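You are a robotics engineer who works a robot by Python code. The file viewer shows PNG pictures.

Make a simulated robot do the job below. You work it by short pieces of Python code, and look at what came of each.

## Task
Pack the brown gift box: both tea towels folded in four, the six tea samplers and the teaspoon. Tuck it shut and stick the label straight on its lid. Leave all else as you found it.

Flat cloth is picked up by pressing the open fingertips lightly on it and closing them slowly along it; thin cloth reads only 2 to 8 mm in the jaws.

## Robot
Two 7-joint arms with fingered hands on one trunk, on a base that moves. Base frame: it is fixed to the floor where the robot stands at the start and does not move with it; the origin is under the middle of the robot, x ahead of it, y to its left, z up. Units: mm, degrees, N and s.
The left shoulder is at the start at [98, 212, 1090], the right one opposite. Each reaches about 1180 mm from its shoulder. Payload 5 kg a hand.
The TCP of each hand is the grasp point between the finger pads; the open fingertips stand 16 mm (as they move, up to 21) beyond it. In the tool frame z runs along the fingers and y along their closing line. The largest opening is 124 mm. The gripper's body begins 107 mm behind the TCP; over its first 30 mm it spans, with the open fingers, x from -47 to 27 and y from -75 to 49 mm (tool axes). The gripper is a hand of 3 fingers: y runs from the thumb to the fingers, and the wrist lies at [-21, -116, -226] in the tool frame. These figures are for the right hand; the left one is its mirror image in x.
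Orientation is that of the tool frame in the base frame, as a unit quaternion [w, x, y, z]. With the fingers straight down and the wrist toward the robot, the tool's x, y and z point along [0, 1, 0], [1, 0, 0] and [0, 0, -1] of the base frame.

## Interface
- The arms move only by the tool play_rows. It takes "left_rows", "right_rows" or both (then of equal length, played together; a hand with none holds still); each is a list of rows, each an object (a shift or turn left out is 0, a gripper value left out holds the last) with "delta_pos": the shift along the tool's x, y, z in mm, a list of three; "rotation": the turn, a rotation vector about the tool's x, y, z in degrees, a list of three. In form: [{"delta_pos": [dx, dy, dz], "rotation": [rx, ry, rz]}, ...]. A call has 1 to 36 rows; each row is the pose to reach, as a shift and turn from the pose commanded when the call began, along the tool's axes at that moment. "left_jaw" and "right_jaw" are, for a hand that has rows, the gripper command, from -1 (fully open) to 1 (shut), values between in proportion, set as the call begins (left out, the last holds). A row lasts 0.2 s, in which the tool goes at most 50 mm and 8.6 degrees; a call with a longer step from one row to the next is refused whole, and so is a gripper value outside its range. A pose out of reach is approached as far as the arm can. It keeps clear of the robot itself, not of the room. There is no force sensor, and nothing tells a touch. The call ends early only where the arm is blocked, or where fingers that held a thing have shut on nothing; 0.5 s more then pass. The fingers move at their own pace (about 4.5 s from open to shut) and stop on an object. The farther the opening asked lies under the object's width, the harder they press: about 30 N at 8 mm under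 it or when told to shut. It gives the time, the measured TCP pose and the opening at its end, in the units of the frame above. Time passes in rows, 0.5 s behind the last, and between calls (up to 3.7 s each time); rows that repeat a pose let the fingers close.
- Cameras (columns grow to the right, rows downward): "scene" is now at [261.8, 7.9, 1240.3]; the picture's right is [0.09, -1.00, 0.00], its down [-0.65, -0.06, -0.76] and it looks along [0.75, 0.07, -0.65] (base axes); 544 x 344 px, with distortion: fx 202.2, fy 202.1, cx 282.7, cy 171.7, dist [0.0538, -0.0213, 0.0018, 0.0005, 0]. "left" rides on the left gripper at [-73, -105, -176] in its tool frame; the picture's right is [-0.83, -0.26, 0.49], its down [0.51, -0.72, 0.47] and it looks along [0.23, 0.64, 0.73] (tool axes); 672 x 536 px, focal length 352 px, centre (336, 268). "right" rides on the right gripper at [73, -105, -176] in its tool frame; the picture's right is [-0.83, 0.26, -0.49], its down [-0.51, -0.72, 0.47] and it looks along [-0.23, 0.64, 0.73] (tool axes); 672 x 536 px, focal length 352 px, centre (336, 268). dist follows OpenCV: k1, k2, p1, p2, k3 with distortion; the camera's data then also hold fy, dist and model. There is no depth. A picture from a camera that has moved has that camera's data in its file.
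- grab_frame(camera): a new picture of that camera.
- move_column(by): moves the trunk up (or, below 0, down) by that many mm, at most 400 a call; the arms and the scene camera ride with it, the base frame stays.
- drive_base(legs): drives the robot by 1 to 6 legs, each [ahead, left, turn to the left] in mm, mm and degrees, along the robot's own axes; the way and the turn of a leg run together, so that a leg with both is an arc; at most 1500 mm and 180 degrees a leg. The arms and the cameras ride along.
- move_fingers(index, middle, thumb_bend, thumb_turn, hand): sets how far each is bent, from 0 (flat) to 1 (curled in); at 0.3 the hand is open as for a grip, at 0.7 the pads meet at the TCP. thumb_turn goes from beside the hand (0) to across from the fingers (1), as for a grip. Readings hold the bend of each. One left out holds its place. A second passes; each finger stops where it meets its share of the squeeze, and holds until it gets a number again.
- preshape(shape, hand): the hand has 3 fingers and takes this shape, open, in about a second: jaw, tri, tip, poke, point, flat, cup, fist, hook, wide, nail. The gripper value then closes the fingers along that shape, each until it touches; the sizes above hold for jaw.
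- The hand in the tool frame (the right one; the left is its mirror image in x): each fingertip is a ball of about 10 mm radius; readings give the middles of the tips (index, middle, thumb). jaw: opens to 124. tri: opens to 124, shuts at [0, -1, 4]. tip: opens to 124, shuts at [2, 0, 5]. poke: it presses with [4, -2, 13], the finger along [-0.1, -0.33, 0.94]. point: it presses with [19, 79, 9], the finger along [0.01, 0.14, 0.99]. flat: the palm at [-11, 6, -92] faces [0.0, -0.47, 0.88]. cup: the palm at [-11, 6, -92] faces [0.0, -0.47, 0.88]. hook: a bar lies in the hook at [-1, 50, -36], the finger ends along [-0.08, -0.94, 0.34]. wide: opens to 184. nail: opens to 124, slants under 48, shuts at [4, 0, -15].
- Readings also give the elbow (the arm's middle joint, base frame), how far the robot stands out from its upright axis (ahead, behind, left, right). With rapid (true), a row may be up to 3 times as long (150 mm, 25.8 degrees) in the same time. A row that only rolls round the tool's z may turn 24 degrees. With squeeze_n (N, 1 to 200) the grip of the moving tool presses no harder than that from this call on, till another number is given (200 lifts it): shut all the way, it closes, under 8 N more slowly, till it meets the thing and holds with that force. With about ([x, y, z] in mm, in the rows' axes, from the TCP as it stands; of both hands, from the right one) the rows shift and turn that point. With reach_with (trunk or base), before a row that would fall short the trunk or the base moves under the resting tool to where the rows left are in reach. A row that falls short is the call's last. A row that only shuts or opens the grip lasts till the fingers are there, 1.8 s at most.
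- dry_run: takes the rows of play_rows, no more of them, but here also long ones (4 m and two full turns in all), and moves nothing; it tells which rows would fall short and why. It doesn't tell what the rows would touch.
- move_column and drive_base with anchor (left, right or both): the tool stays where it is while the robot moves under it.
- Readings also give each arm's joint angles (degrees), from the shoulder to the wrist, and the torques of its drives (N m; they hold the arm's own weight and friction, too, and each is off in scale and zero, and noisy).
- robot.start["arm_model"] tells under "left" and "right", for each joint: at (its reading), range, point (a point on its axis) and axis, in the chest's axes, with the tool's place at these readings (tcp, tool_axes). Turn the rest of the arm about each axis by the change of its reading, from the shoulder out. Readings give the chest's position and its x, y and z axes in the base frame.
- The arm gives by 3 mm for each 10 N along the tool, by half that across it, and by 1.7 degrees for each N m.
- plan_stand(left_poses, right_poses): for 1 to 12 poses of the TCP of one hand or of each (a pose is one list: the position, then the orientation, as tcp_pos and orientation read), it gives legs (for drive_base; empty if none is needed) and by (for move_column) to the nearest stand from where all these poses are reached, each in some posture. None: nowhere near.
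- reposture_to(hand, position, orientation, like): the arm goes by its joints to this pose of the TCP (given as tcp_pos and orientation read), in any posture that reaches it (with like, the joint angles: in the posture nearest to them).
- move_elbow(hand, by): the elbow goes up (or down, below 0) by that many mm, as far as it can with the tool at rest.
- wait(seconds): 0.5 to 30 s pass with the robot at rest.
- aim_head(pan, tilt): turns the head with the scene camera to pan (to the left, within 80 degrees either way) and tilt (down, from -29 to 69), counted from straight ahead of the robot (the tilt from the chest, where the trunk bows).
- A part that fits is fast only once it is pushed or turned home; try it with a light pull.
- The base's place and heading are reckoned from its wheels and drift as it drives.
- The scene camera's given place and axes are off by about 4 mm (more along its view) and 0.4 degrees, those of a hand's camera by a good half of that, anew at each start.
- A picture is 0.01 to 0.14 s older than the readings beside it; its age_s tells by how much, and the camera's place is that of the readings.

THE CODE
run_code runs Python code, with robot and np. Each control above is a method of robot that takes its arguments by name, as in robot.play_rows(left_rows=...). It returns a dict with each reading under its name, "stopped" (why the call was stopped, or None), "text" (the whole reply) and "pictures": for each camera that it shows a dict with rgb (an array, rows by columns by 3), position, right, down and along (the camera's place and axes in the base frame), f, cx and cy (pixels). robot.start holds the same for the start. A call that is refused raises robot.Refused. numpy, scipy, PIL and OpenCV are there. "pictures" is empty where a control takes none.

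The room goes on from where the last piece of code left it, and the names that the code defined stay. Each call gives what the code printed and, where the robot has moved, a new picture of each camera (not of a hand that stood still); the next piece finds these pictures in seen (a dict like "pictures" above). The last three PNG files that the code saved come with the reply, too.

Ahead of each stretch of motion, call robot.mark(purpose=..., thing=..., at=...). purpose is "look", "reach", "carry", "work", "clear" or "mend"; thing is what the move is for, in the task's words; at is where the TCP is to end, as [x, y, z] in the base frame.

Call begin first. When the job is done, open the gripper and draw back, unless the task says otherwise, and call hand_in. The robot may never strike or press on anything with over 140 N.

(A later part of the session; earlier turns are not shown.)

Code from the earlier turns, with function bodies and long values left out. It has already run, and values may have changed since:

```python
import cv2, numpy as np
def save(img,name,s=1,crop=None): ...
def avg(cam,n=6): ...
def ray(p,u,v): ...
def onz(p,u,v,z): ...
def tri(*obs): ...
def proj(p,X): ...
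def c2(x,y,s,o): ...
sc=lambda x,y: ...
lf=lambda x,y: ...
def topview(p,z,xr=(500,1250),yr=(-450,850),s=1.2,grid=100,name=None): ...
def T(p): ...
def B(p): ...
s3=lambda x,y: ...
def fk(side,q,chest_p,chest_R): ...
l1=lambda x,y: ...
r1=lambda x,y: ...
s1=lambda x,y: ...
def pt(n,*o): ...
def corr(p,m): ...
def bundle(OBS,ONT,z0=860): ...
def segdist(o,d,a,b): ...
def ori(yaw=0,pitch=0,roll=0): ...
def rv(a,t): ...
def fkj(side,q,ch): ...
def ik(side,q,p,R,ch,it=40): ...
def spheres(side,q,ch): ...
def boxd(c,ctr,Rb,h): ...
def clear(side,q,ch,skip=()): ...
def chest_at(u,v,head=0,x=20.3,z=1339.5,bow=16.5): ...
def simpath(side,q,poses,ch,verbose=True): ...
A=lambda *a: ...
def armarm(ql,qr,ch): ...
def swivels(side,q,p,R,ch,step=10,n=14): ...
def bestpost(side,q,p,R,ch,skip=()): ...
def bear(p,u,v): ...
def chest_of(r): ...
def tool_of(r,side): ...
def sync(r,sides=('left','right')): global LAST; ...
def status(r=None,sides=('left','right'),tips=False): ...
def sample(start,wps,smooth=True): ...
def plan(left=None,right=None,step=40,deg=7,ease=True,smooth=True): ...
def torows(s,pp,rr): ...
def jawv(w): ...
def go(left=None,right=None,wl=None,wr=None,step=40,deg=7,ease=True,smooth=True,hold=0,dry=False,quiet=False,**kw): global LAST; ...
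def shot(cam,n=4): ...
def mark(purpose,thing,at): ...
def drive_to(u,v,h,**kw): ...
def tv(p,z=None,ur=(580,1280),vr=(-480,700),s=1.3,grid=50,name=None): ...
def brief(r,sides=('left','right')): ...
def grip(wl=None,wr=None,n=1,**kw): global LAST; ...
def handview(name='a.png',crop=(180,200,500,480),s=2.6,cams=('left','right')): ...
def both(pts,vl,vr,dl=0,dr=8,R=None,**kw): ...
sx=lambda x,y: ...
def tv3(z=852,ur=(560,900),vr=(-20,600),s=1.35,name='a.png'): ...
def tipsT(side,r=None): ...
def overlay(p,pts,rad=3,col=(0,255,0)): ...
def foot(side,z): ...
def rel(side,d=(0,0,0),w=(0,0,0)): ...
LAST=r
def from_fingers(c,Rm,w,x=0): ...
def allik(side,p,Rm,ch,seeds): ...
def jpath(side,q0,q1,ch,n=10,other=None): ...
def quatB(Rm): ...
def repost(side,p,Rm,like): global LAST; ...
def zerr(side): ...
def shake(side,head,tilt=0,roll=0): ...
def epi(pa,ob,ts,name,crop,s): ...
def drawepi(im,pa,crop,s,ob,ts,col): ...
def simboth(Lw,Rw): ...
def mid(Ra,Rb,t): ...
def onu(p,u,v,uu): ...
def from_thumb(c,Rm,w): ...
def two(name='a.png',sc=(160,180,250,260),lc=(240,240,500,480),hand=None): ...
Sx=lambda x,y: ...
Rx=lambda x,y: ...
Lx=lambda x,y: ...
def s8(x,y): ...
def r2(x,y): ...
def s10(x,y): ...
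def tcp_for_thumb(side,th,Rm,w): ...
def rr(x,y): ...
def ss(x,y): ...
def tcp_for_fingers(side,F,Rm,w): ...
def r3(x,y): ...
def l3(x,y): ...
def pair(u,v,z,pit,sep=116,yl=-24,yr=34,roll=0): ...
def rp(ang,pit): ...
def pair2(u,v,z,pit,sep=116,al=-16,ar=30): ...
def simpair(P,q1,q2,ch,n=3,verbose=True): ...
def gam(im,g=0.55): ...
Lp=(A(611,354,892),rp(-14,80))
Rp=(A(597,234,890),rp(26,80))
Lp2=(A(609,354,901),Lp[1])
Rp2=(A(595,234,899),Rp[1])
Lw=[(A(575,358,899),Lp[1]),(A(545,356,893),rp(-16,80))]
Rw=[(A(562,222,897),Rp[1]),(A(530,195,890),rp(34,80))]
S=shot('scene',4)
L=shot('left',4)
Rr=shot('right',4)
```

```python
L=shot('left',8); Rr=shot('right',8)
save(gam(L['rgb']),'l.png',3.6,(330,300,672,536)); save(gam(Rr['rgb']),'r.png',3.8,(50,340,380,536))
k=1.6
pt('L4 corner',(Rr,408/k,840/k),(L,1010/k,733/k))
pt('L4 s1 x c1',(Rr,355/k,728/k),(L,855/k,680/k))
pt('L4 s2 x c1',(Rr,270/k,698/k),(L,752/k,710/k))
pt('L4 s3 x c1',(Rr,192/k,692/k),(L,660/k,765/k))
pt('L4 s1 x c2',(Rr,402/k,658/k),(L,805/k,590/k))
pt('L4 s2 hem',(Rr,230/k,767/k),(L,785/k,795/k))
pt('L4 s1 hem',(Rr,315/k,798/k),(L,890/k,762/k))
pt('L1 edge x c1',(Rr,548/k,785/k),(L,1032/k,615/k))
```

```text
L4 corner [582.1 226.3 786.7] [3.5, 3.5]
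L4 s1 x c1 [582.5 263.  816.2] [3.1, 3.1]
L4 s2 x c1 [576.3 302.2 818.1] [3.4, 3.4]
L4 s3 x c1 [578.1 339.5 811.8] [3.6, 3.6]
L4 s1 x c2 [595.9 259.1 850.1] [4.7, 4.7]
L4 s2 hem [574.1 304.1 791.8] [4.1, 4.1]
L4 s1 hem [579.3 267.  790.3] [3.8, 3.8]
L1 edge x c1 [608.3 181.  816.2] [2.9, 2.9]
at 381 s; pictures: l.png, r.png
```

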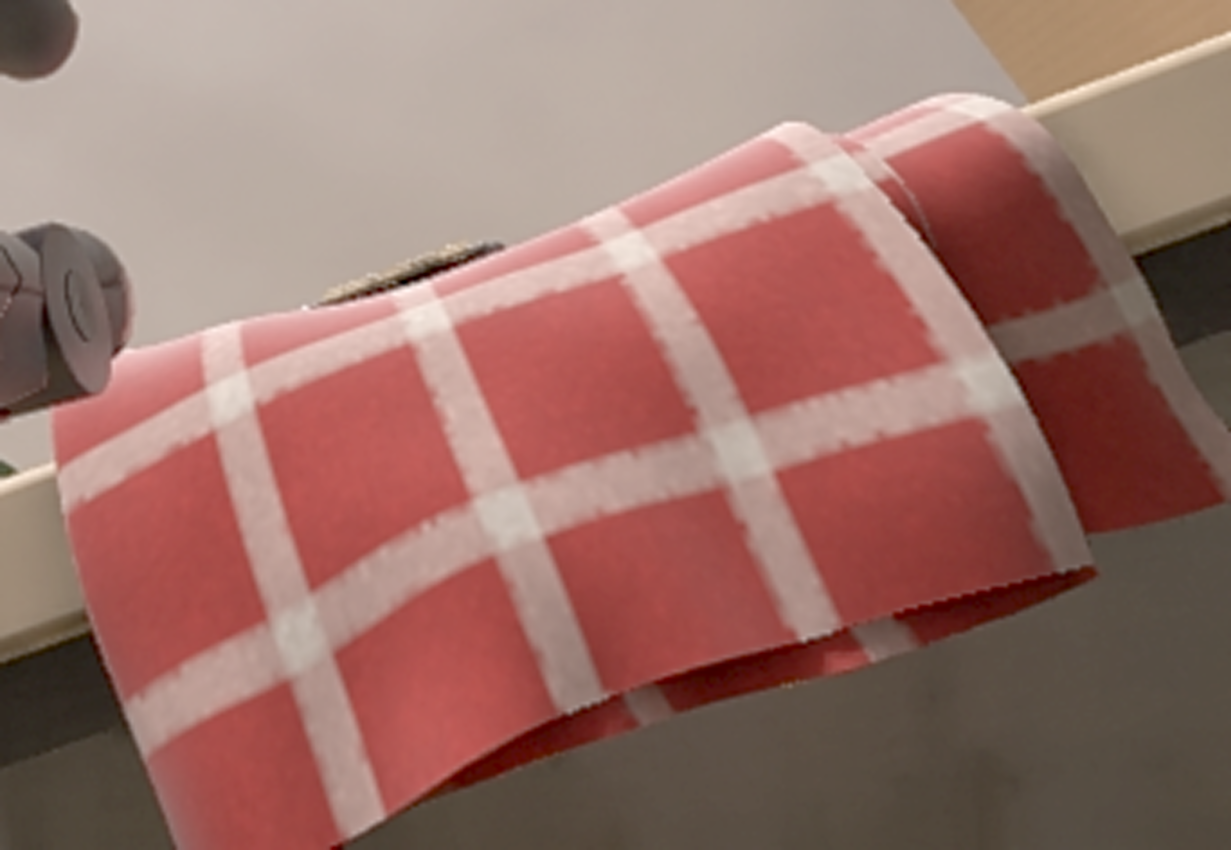

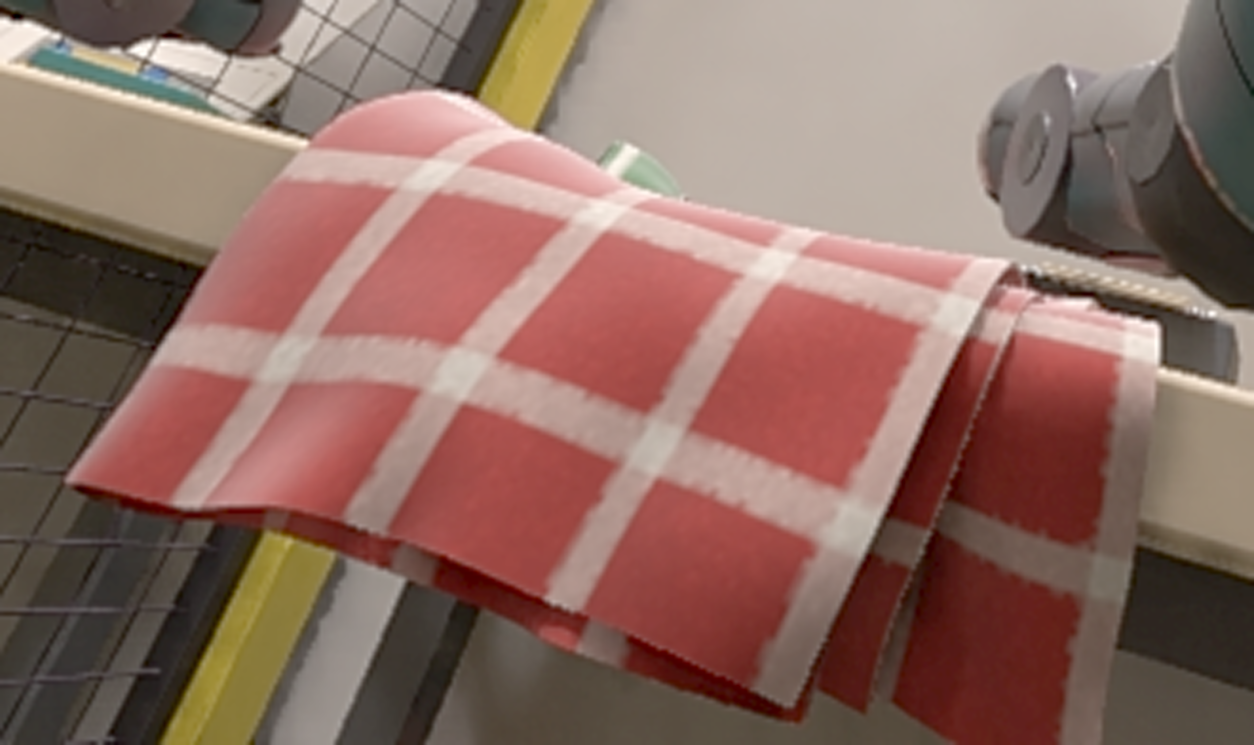

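```python
Rh=ori(-14,104); w=72
Lw=[(A(530,325,845),ori(-15,92)),(tcp_for_thumb('left',(560,292,768),Rh,w),Rh),(tcp_for_thumb('left',(596,284,768),Rh,w),Rh)]
Rw=[(A(525,170,875),ori(38,83)),(A(522,150,860),ori(42,86)),(A(520,140,850),ori(44,88))]
simboth(Lw,Rw)
simpath('left',LAST['left_joint angles'],Lw+[(tcp_for_thumb('left',(590,284,830),Rh,w),Rh),(A(572,284,880),ori(-14,90)),(A(572,236,880),ori(-4,90))],chest_of(LAST))
```

```text
left [530. 325. 845.] err 0 q [  6.   6.  20.  84. -27.  68.  48.] elb [-38. 187. 862.] {'table': (126, 'knuckle'), 'fence': (274, 'fore'), 'sign': (407, 'knuckle')}
right [525. 170. 875.] err 0 q [ 52.  23. -99.  96. -96. -75. 124.] elb [ 377. -399.  964.] {'table': (121, 'knuckle'), 'sign': (184, 'fore'), 'bfront': (411, 'elbow')}
   gap (144, 'cam', 'cam') sep 158
left [544.9 295.8 812.9] err 0 q [ 13.   2.  20.  68. -23.  84.  40.] elb [ 29. 163. 856.] {'table': (113, 'knuckle'), 'fence': (314, 'fore'), 'sign': (377, 'knuckle')}
right [522. 150. 860.] err 0 q [  53.   25. -102.   93. -102.  -77.  131.] elb [ 380. -412.  971.] {'table': (115, 'knuckle'), 'sign': (176, 'fore'), 'bfront': (408, 'elbow')}
   gap (130, 'fore', 'cam') sep 155
left [580.9 287.8 812.9] err 0 q [ 17.   2.  19.  65. -24.  84.  39.] elb [ 60. 165. 857.] {'table': (77, 'knuckle'), 'fence': (323, 'fore'), 'sign': (356, 'knuckle')}
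right [520. 140. 850.] err 0 q [  53.   25. -103.   90. -105.  -79.  135.] elb [ 381. -414.  972.] {'table': (113, 'knuckle'), 'sign': (173, 'fore'), 'bfront': (407, 'elbow')}
   gap (123, 'fore', 'cam') sep 164
left [530. 325. 845.] err 0 q [  6.   6.  20.  84. -27.  68.  48.] elb [-38. 187. 862.] {'table': (126, 'knuckle'), 'fence': (274, 'fore'), 'sign': (407, 'knuckle')}
left [544.9 295.8 812.9] err 0 q [ 13.   2.  20.  68. -23.  84.  40.] elb [ 29. 163. 856.] {'table': (113, 'knuckle'), 'fence': (314, 'fore'), 'sign': (377, 'knuckle')}
left [580.9 287.8 812.9] err 0 q [ 17.   2.  19.  65. -24.  84.  39.] elb [ 60. 165. 857.] {'table': (77, 'knuckle'), 'fence': (323, 'fore'), 'sign': (356, 'knuckle')}
left [574.9 287.8 874.9] err 0 q [ 13.   1.  19.  78. -24.  76.  43.] elb [ 29. 153. 855.] {'table': (76, 'thumb'), 'fence': (322, 'fore'), 'sign': (352, 'thumb')}
left [572. 284. 880.] err 0 q [  7.   4.  17.  91. -31.  58.  48.] elb [-29. 166. 859.] {'table': (92, 'thumb'), 'fence': (318, 'fore'), 'sign': (354, 'knuckle')}
left [572. 236. 880.] err 0 q [  4.  -6.  17.  96. -33.  54.  39.] elb [-38.  79. 862.] {'table': (95, 'thumb'), 'sign': (298, 'thumb'), 'fence': (404, 'fore')}
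at 381 s; pictures: none, as the robot has not moved
```

```python
Rh=ori(-14,100); w=76
Lw=[(A(528,328,848),ori(-15,90)),(tcp_for_thumb('left',(558,292,768),Rh,w),Rh),(tcp_for_thumb('left',(596,284,768),Rh,w),Rh)]
mark('mend','red tea towel',Lw[-1][0])
go(left=Lw,right=Rw,wl=w,step=25)
print(tipsT('left'))
L=shot('left',6); Rr=shot('right',6)
save(gam(L['rgb']),'l.png',2.6,(200,120,672,536)); save(gam(Rr['rgb']),'r.png',3,(0,200,400,536))
```

```text
t 382.8 stopped None base [39.7, -76.8, 20.9] chest [  41.9  -79.6 1339.3]
left tcp [583.7 286.5 815.8] err [ 0.1 -0.6 -0. ] [-0.  -0.3  0. ] w 73.9 elb [ 17.3 240.5 866.3] q [13. 13.  2. 70. -6. 75. 28.] {'fence': (320, 'fore'), 'sign': (353, 'knuckle'), 'disp': (492, 'knuckle')}
right tcp [519.1 140.  851. ] err [-0.9  0.   1. ] [-0.2  0.3  0.3] w 28.0 elb [ 381.9 -415.3  972.1] q [  54.   26. -103.   91. -104.  -78.  135.] {'sign': (172, 'fore'), 'bfront': (406, 'elbow'), 'bright': (406, 'elbow')}
[[578.6 279.6 862.8]
 [584.1 301.6 864.2]
 [596.1 283.5 768.7]]
at 383 s; pictures: scene, right, left, l.png, r.png
```

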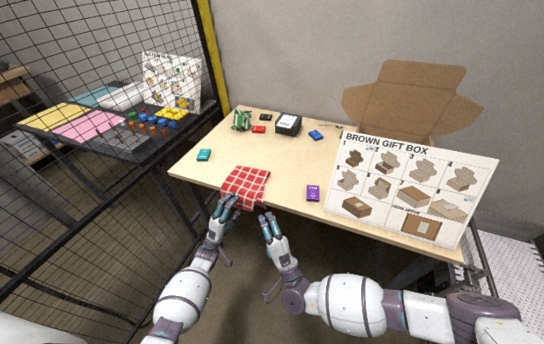

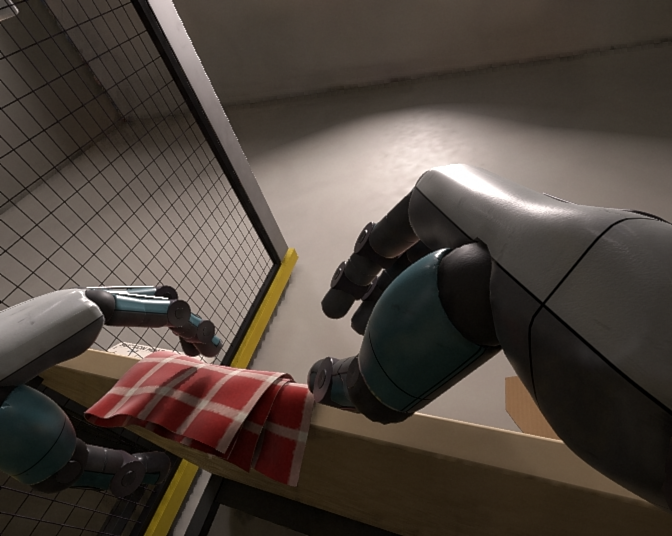

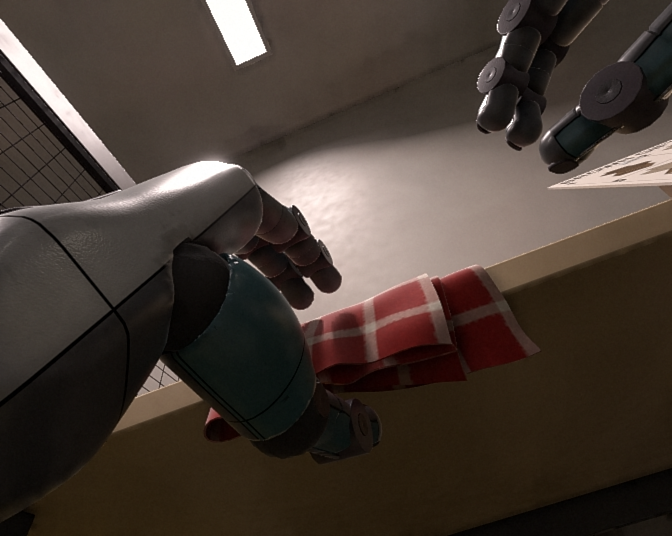

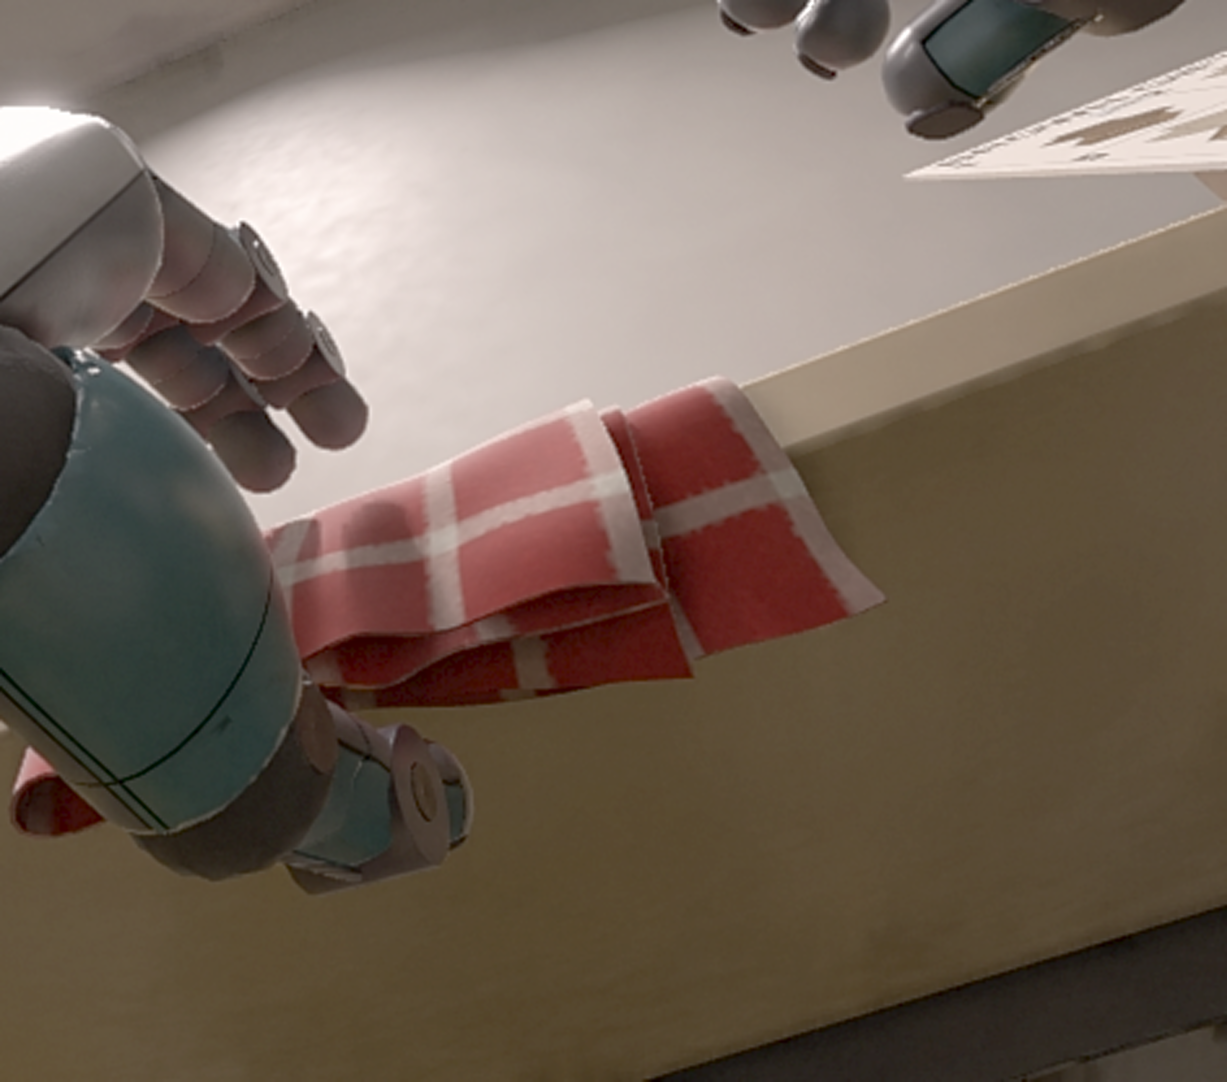

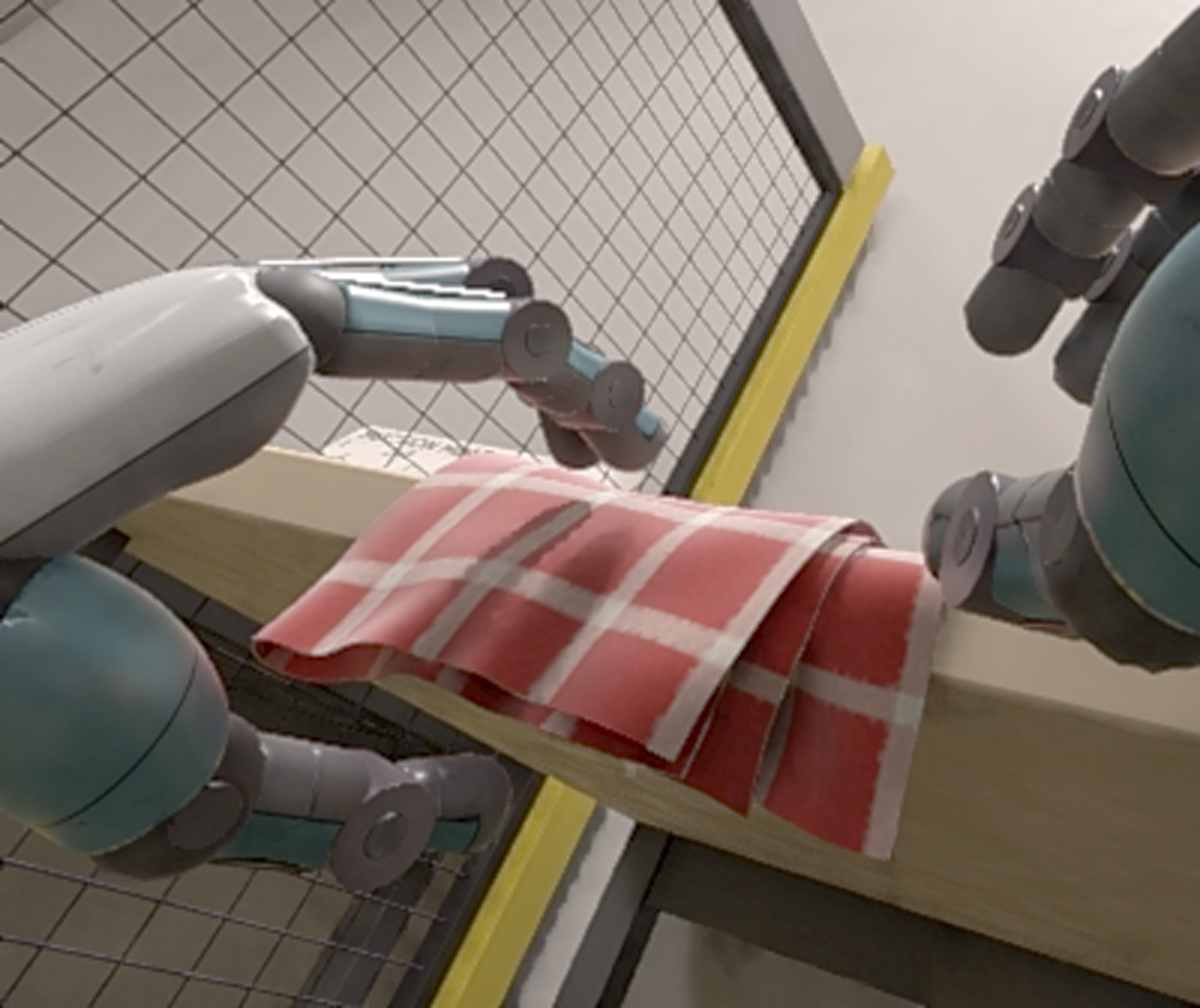

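```python
def Lc(x,y): return (L,200+x/2.6-.3,120+y/2.6-.3)
def Rc(x,y): return (Rr,x/3-.33,200+y/3-.33)
pt('L2 corner',Lc(691,677),Rc(750,812))
pt('L2 s1 hem',Lc(540,688),Rc(630,770))
pt('L3 corner',Lc(666,598),Rc(685,778))
pt('L3 s1 hem',Lc(495,640),Rc(555,733))
pt('L3 s2 hem',Lc(322,683),Rc(447,690))
pt('L4 corner',Lc(655,583),Rc(678,760))
pt('L1 corner',Lc(885,600),Rc(892,858))
pt('L1 s1 hem',Lc(695,657),Rc(758,805))
for uu in (590,596,602,608): print(uu,np.round(onu(*Lc(360,700),uu)),np.round(onu(*Lc(360,708),uu)),np.round(onu(*Lc(515,698),uu)))
th=tipsT('left')[2]; print([ (np.round(np.array(proj(c,B(th)))) ) for c in (L,Rr)])
print('table lower edge',np.round(onz(*Lc(1000,362),830)), T(onz(*Lc(1000,362),830)), T(onz(*Rc(1100,705),830)))
save(gam(L['rgb'],0.45),'l.png',7,(310,330,480,440))
```

```text
L2 corner [617.  220.5 784.2] [2.7, 2.7]
L2 s1 hem [603.5 251.9 784.6] [3.9, 3.9]
L3 corner [583.8 222.7 783.6] [3.3, 3.3]
L3 s1 hem [576.5 257.4 783.2] [2.8, 2.8]
L3 s2 hem [573.2 292.2 784.7] [2.7, 2.7]
L4 corner [580.3 224.  785.9] [2.9, 2.9]
L1 corner [611.6 176.9 783.7] [3.0, 3.0]
L1 s1 hem [614.2 217.9 786.4] [3.2, 3.2]
590 [590. 291. 792.] [590. 291. 790.] [590. 259. 781.]
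596 [596. 292. 795.] [596. 292. 793.] [596. 259. 784.]
602 [602. 293. 799.] [602. 294. 797.] [602. 260. 787.]
608 [608. 294. 803.] [608. 295. 801.] [608. 260. 791.]
[array([[362., 430.]]), array([[161., 460.]])]
table lower edge [567. 241. 830.] [603.5 123.  830. ] [627.6 138.  830. ]
at 383 s; pictures: l.png
```

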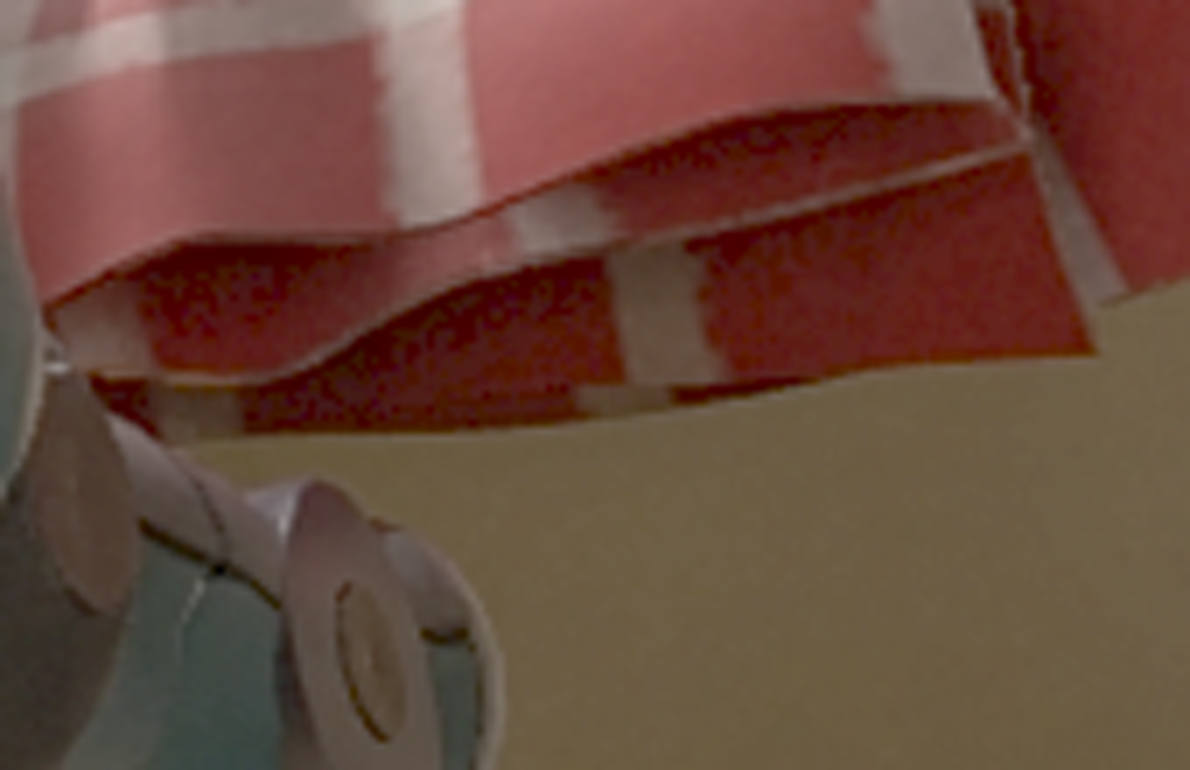

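```python
w=74
Lw=[(tcp_for_thumb('left',p,Rh,w),Rh) for p in [(597,290,782),(596,290,800),(592,290,818)]]
mark('mend','red tea towel',Lw[-1][0])
go(left=Lw,step=10)
print(tipsT('left'))
L=shot('left',6); Rr=shot('right',6)
save(gam(L['rgb'],.45),'l.png',4,(280,260,580,500)); save(gam(Rr['rgb'],.45),'r.png',4,(40,280,340,520))
```

```text
t 384.5 stopped None base [39.7, -76.8, 20.9] chest [  41.4  -79.4 1339.4]
left tcp [579.1 292.2 864.9] err [-0.8 -0.8  0.1] [ 0.   0.  -0.1] w 74.1 elb [ -9.9 248.1 868.9] q [10. 14.  3. 79. -6. 68. 30.] {'fence': (315, 'fore'), 'sign': (358, 'thumb'), 'disp': (495, 'thumb')}
[[574.2 285.3 911.9]
 [579.8 307.3 913.3]
 [591.2 289.3 817.7]]
at 385 s; pictures: scene, left, l.png, r.png
```

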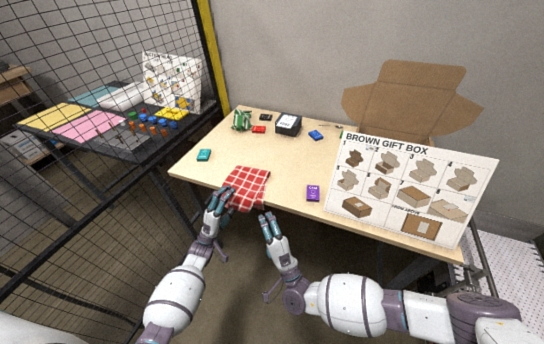

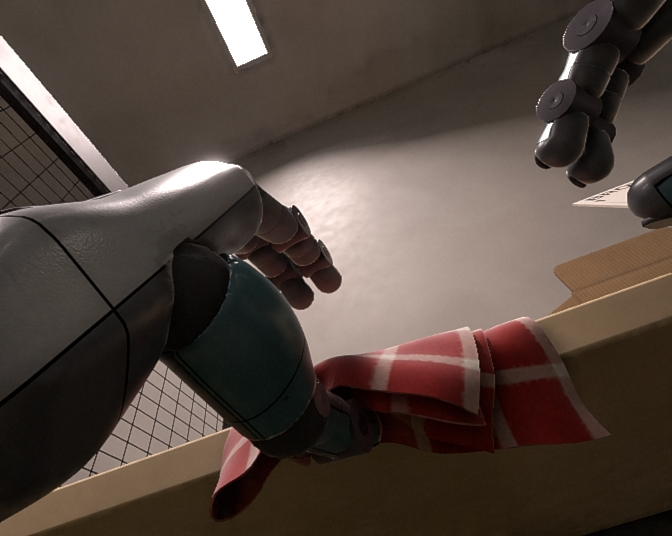

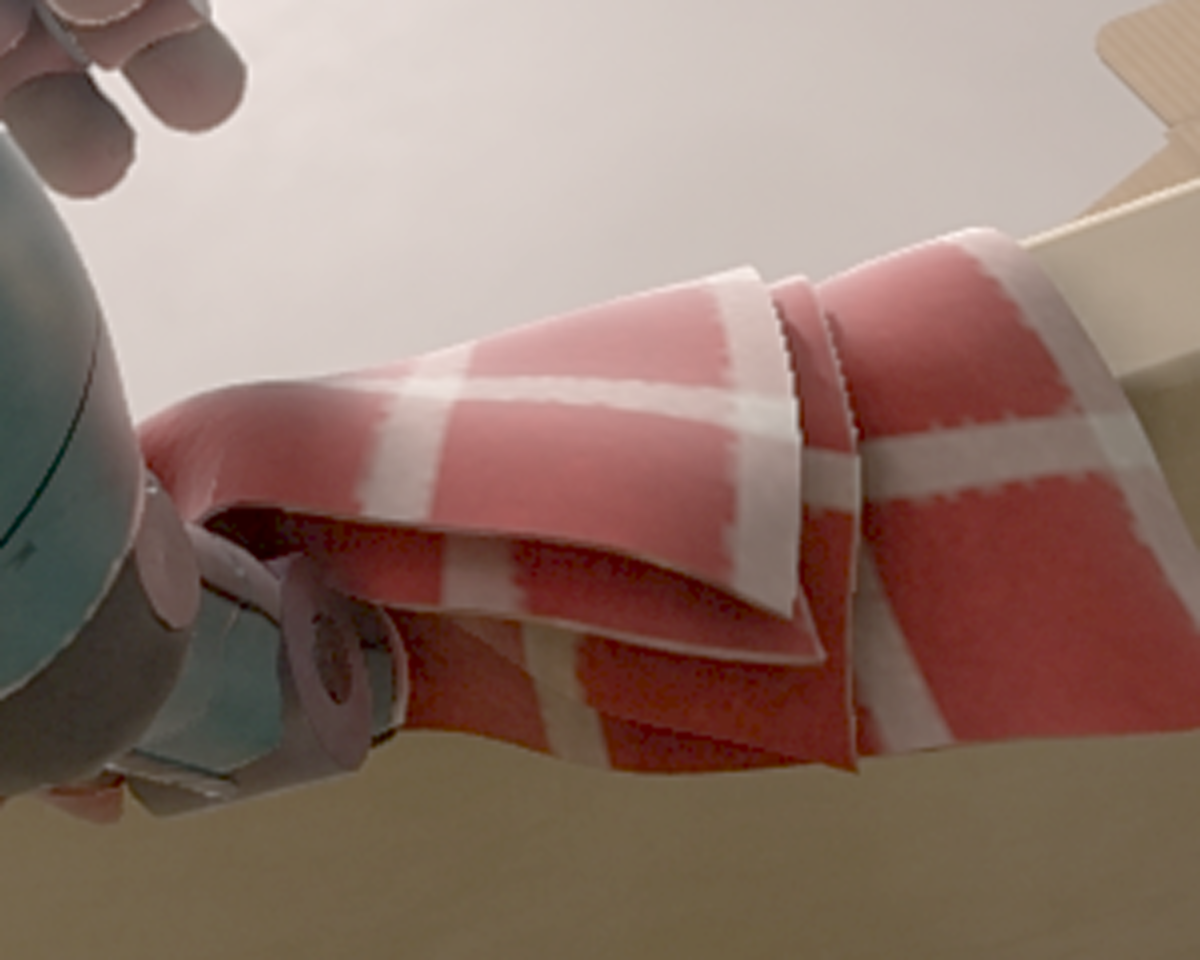

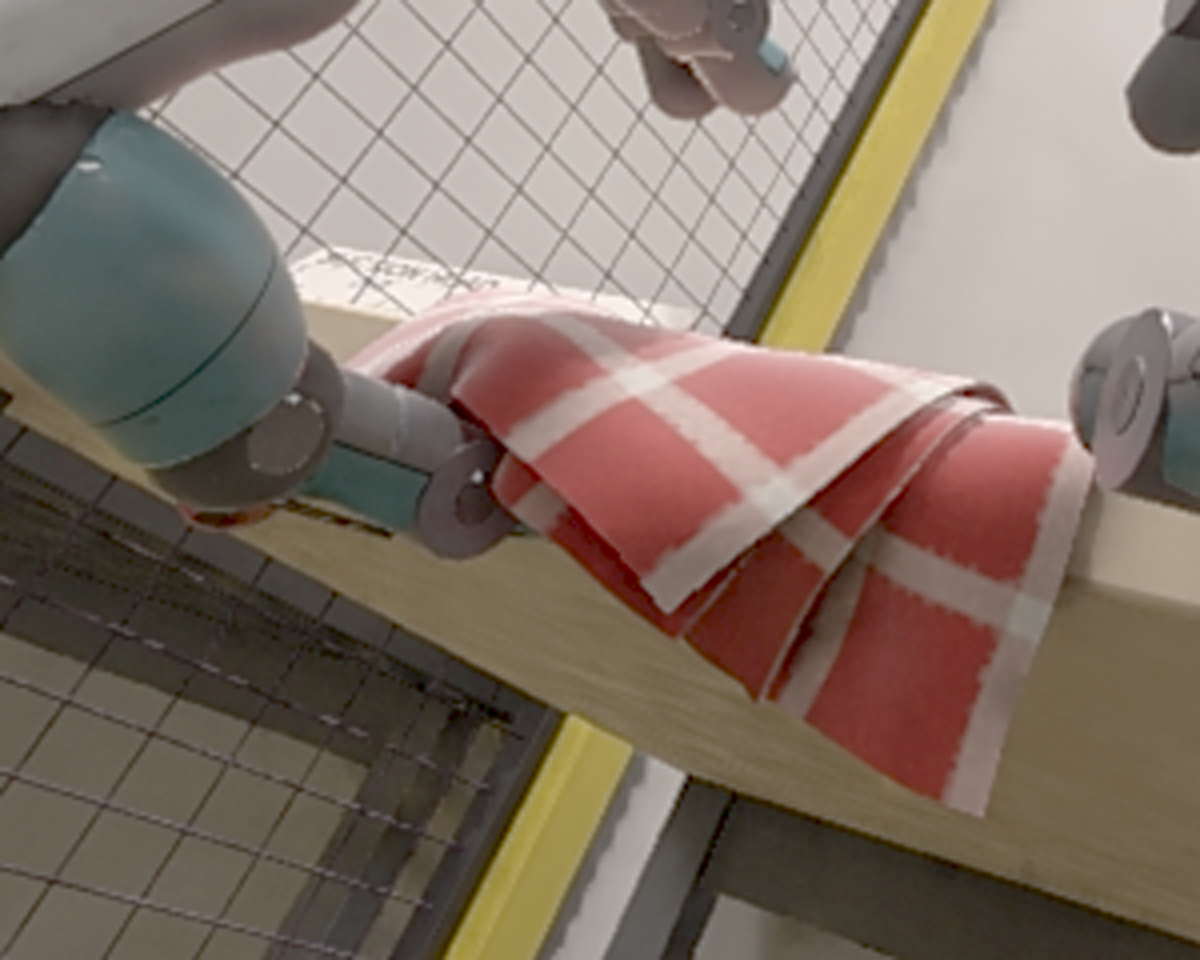

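```python
w=44
Rh2=ori(-14,96)
Lw=[(tcp_for_thumb('left',(593,290,832),Rh,60),Rh),(tcp_for_thumb('left',(593,290,850),Rh2,w),Rh2)]
mark('mend','red tea towel',Lw[-1][0])
go(left=Lw,wl=w,step=5,ease=False,hold=1)
print(tipsT('left'))
L=shot('left',6); Rr=shot('right',6)
save(gam(L['rgb'],.45),'l.png',4,(280,260,580,500)); save(gam(Rr['rgb'],.45),'r.png',4,(40,280,340,520))
```

```text
t 386.5 stopped None base [39.7, -76.8, 20.9] chest [  41.6  -79.5 1339.3]
left tcp [585.1 291.3 882.8] err [-0.4 -0.6  0.1] [ 0.1 -0.2 -0. ] w 44.3 elb [-25.1 257.1 873.1] q [ 8. 16.  2. 85. -6. 61. 31.] {'fence': (313, 'fore'), 'sign': (354, 'thumb'), 'disp': (489, 'knuckle')}
[[584.5 282.5 914.2]
 [590.8 305.7 915.4]
 [590.6 288.9 851.7]]
at 387 s; pictures: scene, left, l.png, r.png
```

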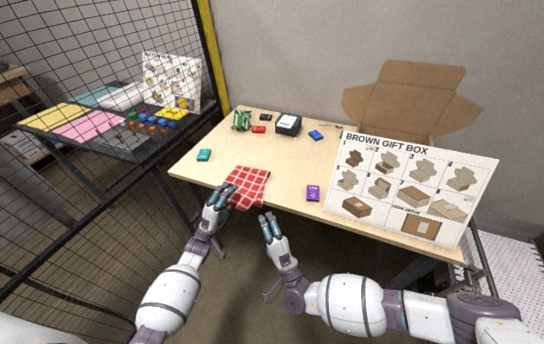

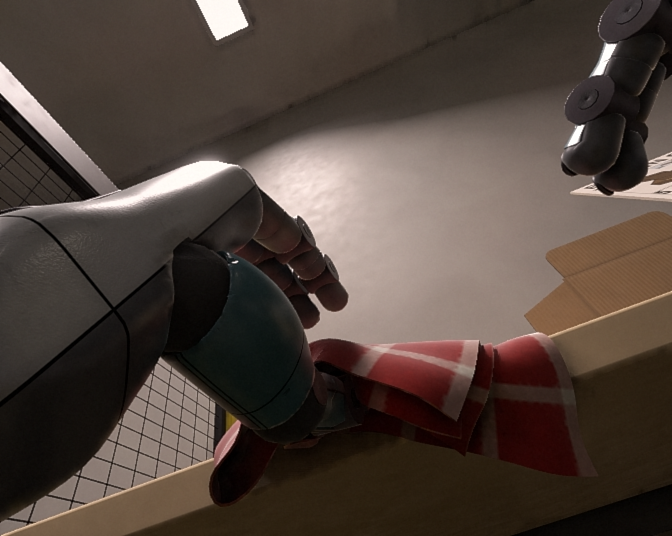

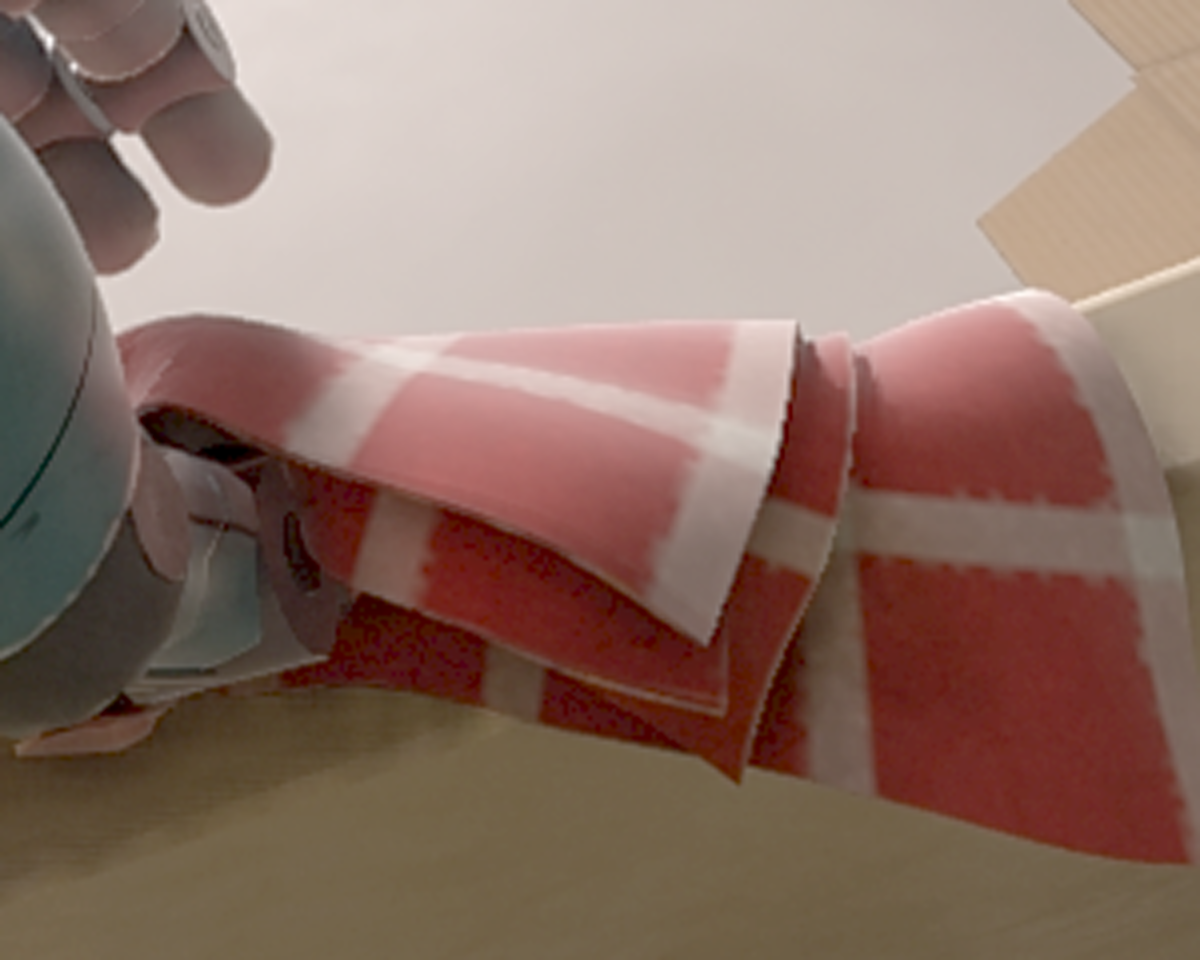

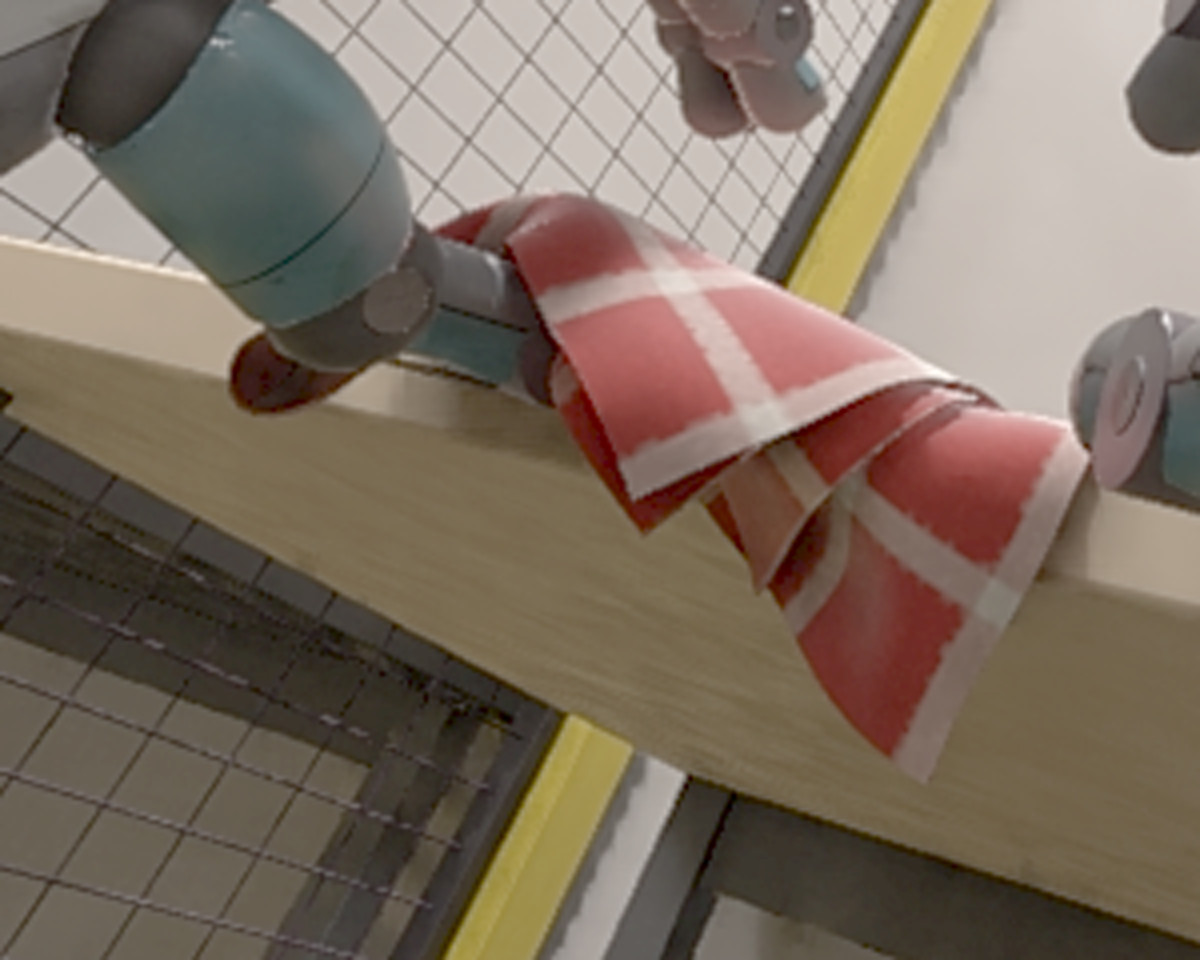

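```python
Rh3=ori(-14,92)
Lw=[(tcp_for_thumb('left',(597,290,860),Rh3,6),Rh3)]
mark('mend','red tea towel',Lw[-1][0])
go(left=Lw,wl=0,step=2.0,ease=False,hold=3)
print(tipsT('left'))
Rh4=ori(-14,86)
go(left=[(A(585,288,893),Rh4)],step=10)
L=shot('left',6); Rr=shot('right',6)
save(gam(L['rgb'],.45),'l.png',3,(200,236,640,536)); save(gam(Rr['rgb'],.45),'r.png',4,(40,250,340,520))
```

```text
t 389.1 stopped None base [39.7, -76.8, 20.9] chest [  41.4  -79.4 1339.3]
left tcp [592.2 290.6 874.4] err [-0.2 -0.6  0.3] [ 0.1 -0.3 -0.1] w 0.0 elb [-28.9 264.1 876.2] q [ 8. 17.  2. 86. -7. 57. 31.] {'fence': (312, 'fore'), 'sign': (353, 'knuckle'), 'disp': (481, 'knuckle')}
[[595.8 280.1 880.4]
 [602.2 304.9 882.3]
 [597.  289.  859.9]]
t 390.5 stopped None base [39.7, -76.8, 20.9] chest [  41.5  -79.5 1339.4]
left tcp [585.  287.6 892.9] err [-0.  -0.4 -0.1] [ 0.   0.  -0.1] w 0.0 elb [-60.9 281.7 885.9] q [ 4. 20.  2. 94. -8. 46. 33.] {'fence': (311, 'fore'), 'sign': (355, 'thumb'), 'disp': (485, 'knuckle')}
at 391 s; pictures: scene, left, l.png, r.png
```

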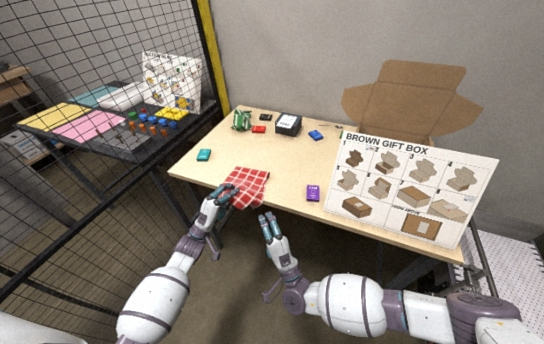

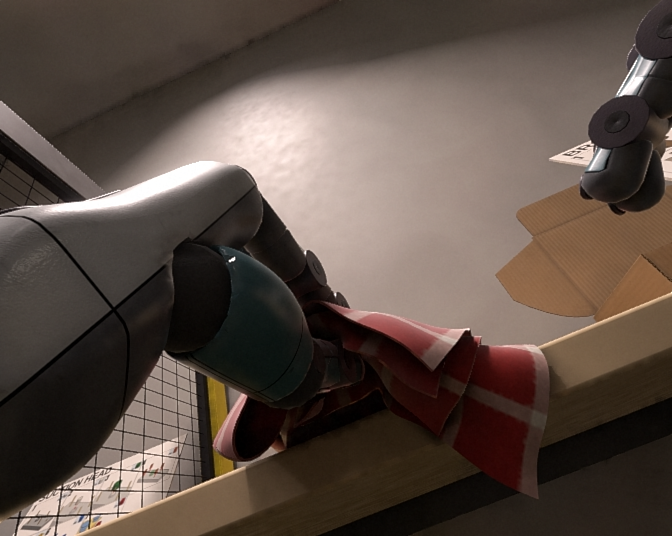

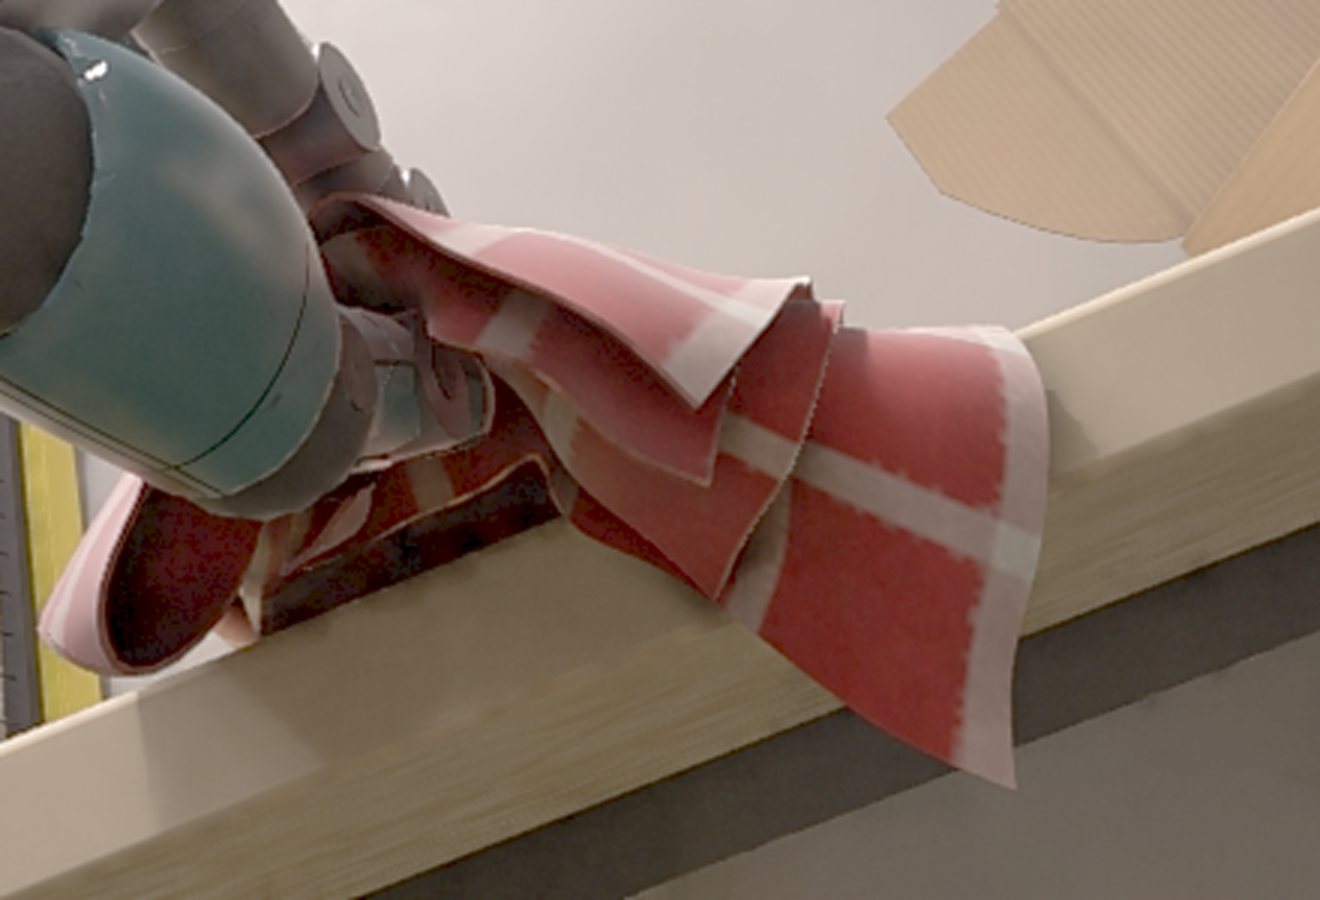

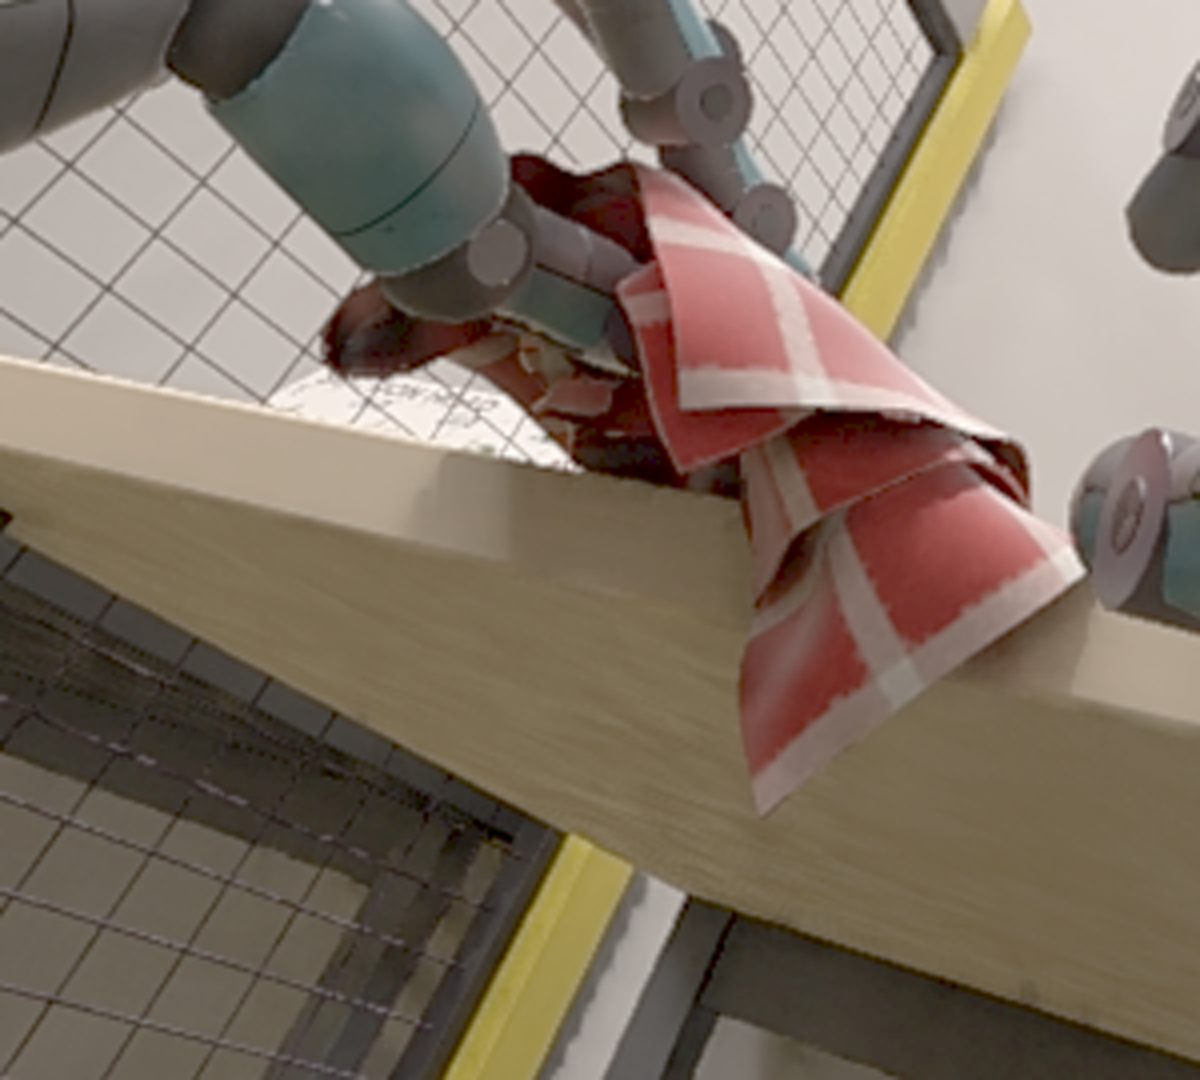

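```python
mark('mend','red tea towel',(588,240,880))
go(left=[(A(588,275,882),ori(-11,86)),(A(590,242,879),ori(-4,86))],step=8)
L=shot('left',6); Rr=shot('right',6); S=shot('scene',5)
a=tv(S,865,(520,860),(100,420),3,50,'a.png')
save(gam(L['rgb'],.45),'l.png',3,(170,236,610,536)); save(gam(Rr['rgb'],.45),'r.png',4,(80,250,380,520))
```

```text
t 392.8 stopped None base [39.7, -76.8, 20.9] chest [  41.   -79.4 1340. ]
left tcp [589.9 242.4 879.4] err [-0.1  0.4  0.4] [ 0.1 -0.2  0. ] w 0.0 elb [-68.7 209.7 869.9] q [ 2. 11.  0. 97. -5. 42. 18.] {'sign': (298, 'knuckle'), 'fence': (393, 'fore'), 'bfront': (480, 'knuckle')}
at 393 s; pictures: scene, left, a.png, l.png, r.png
```

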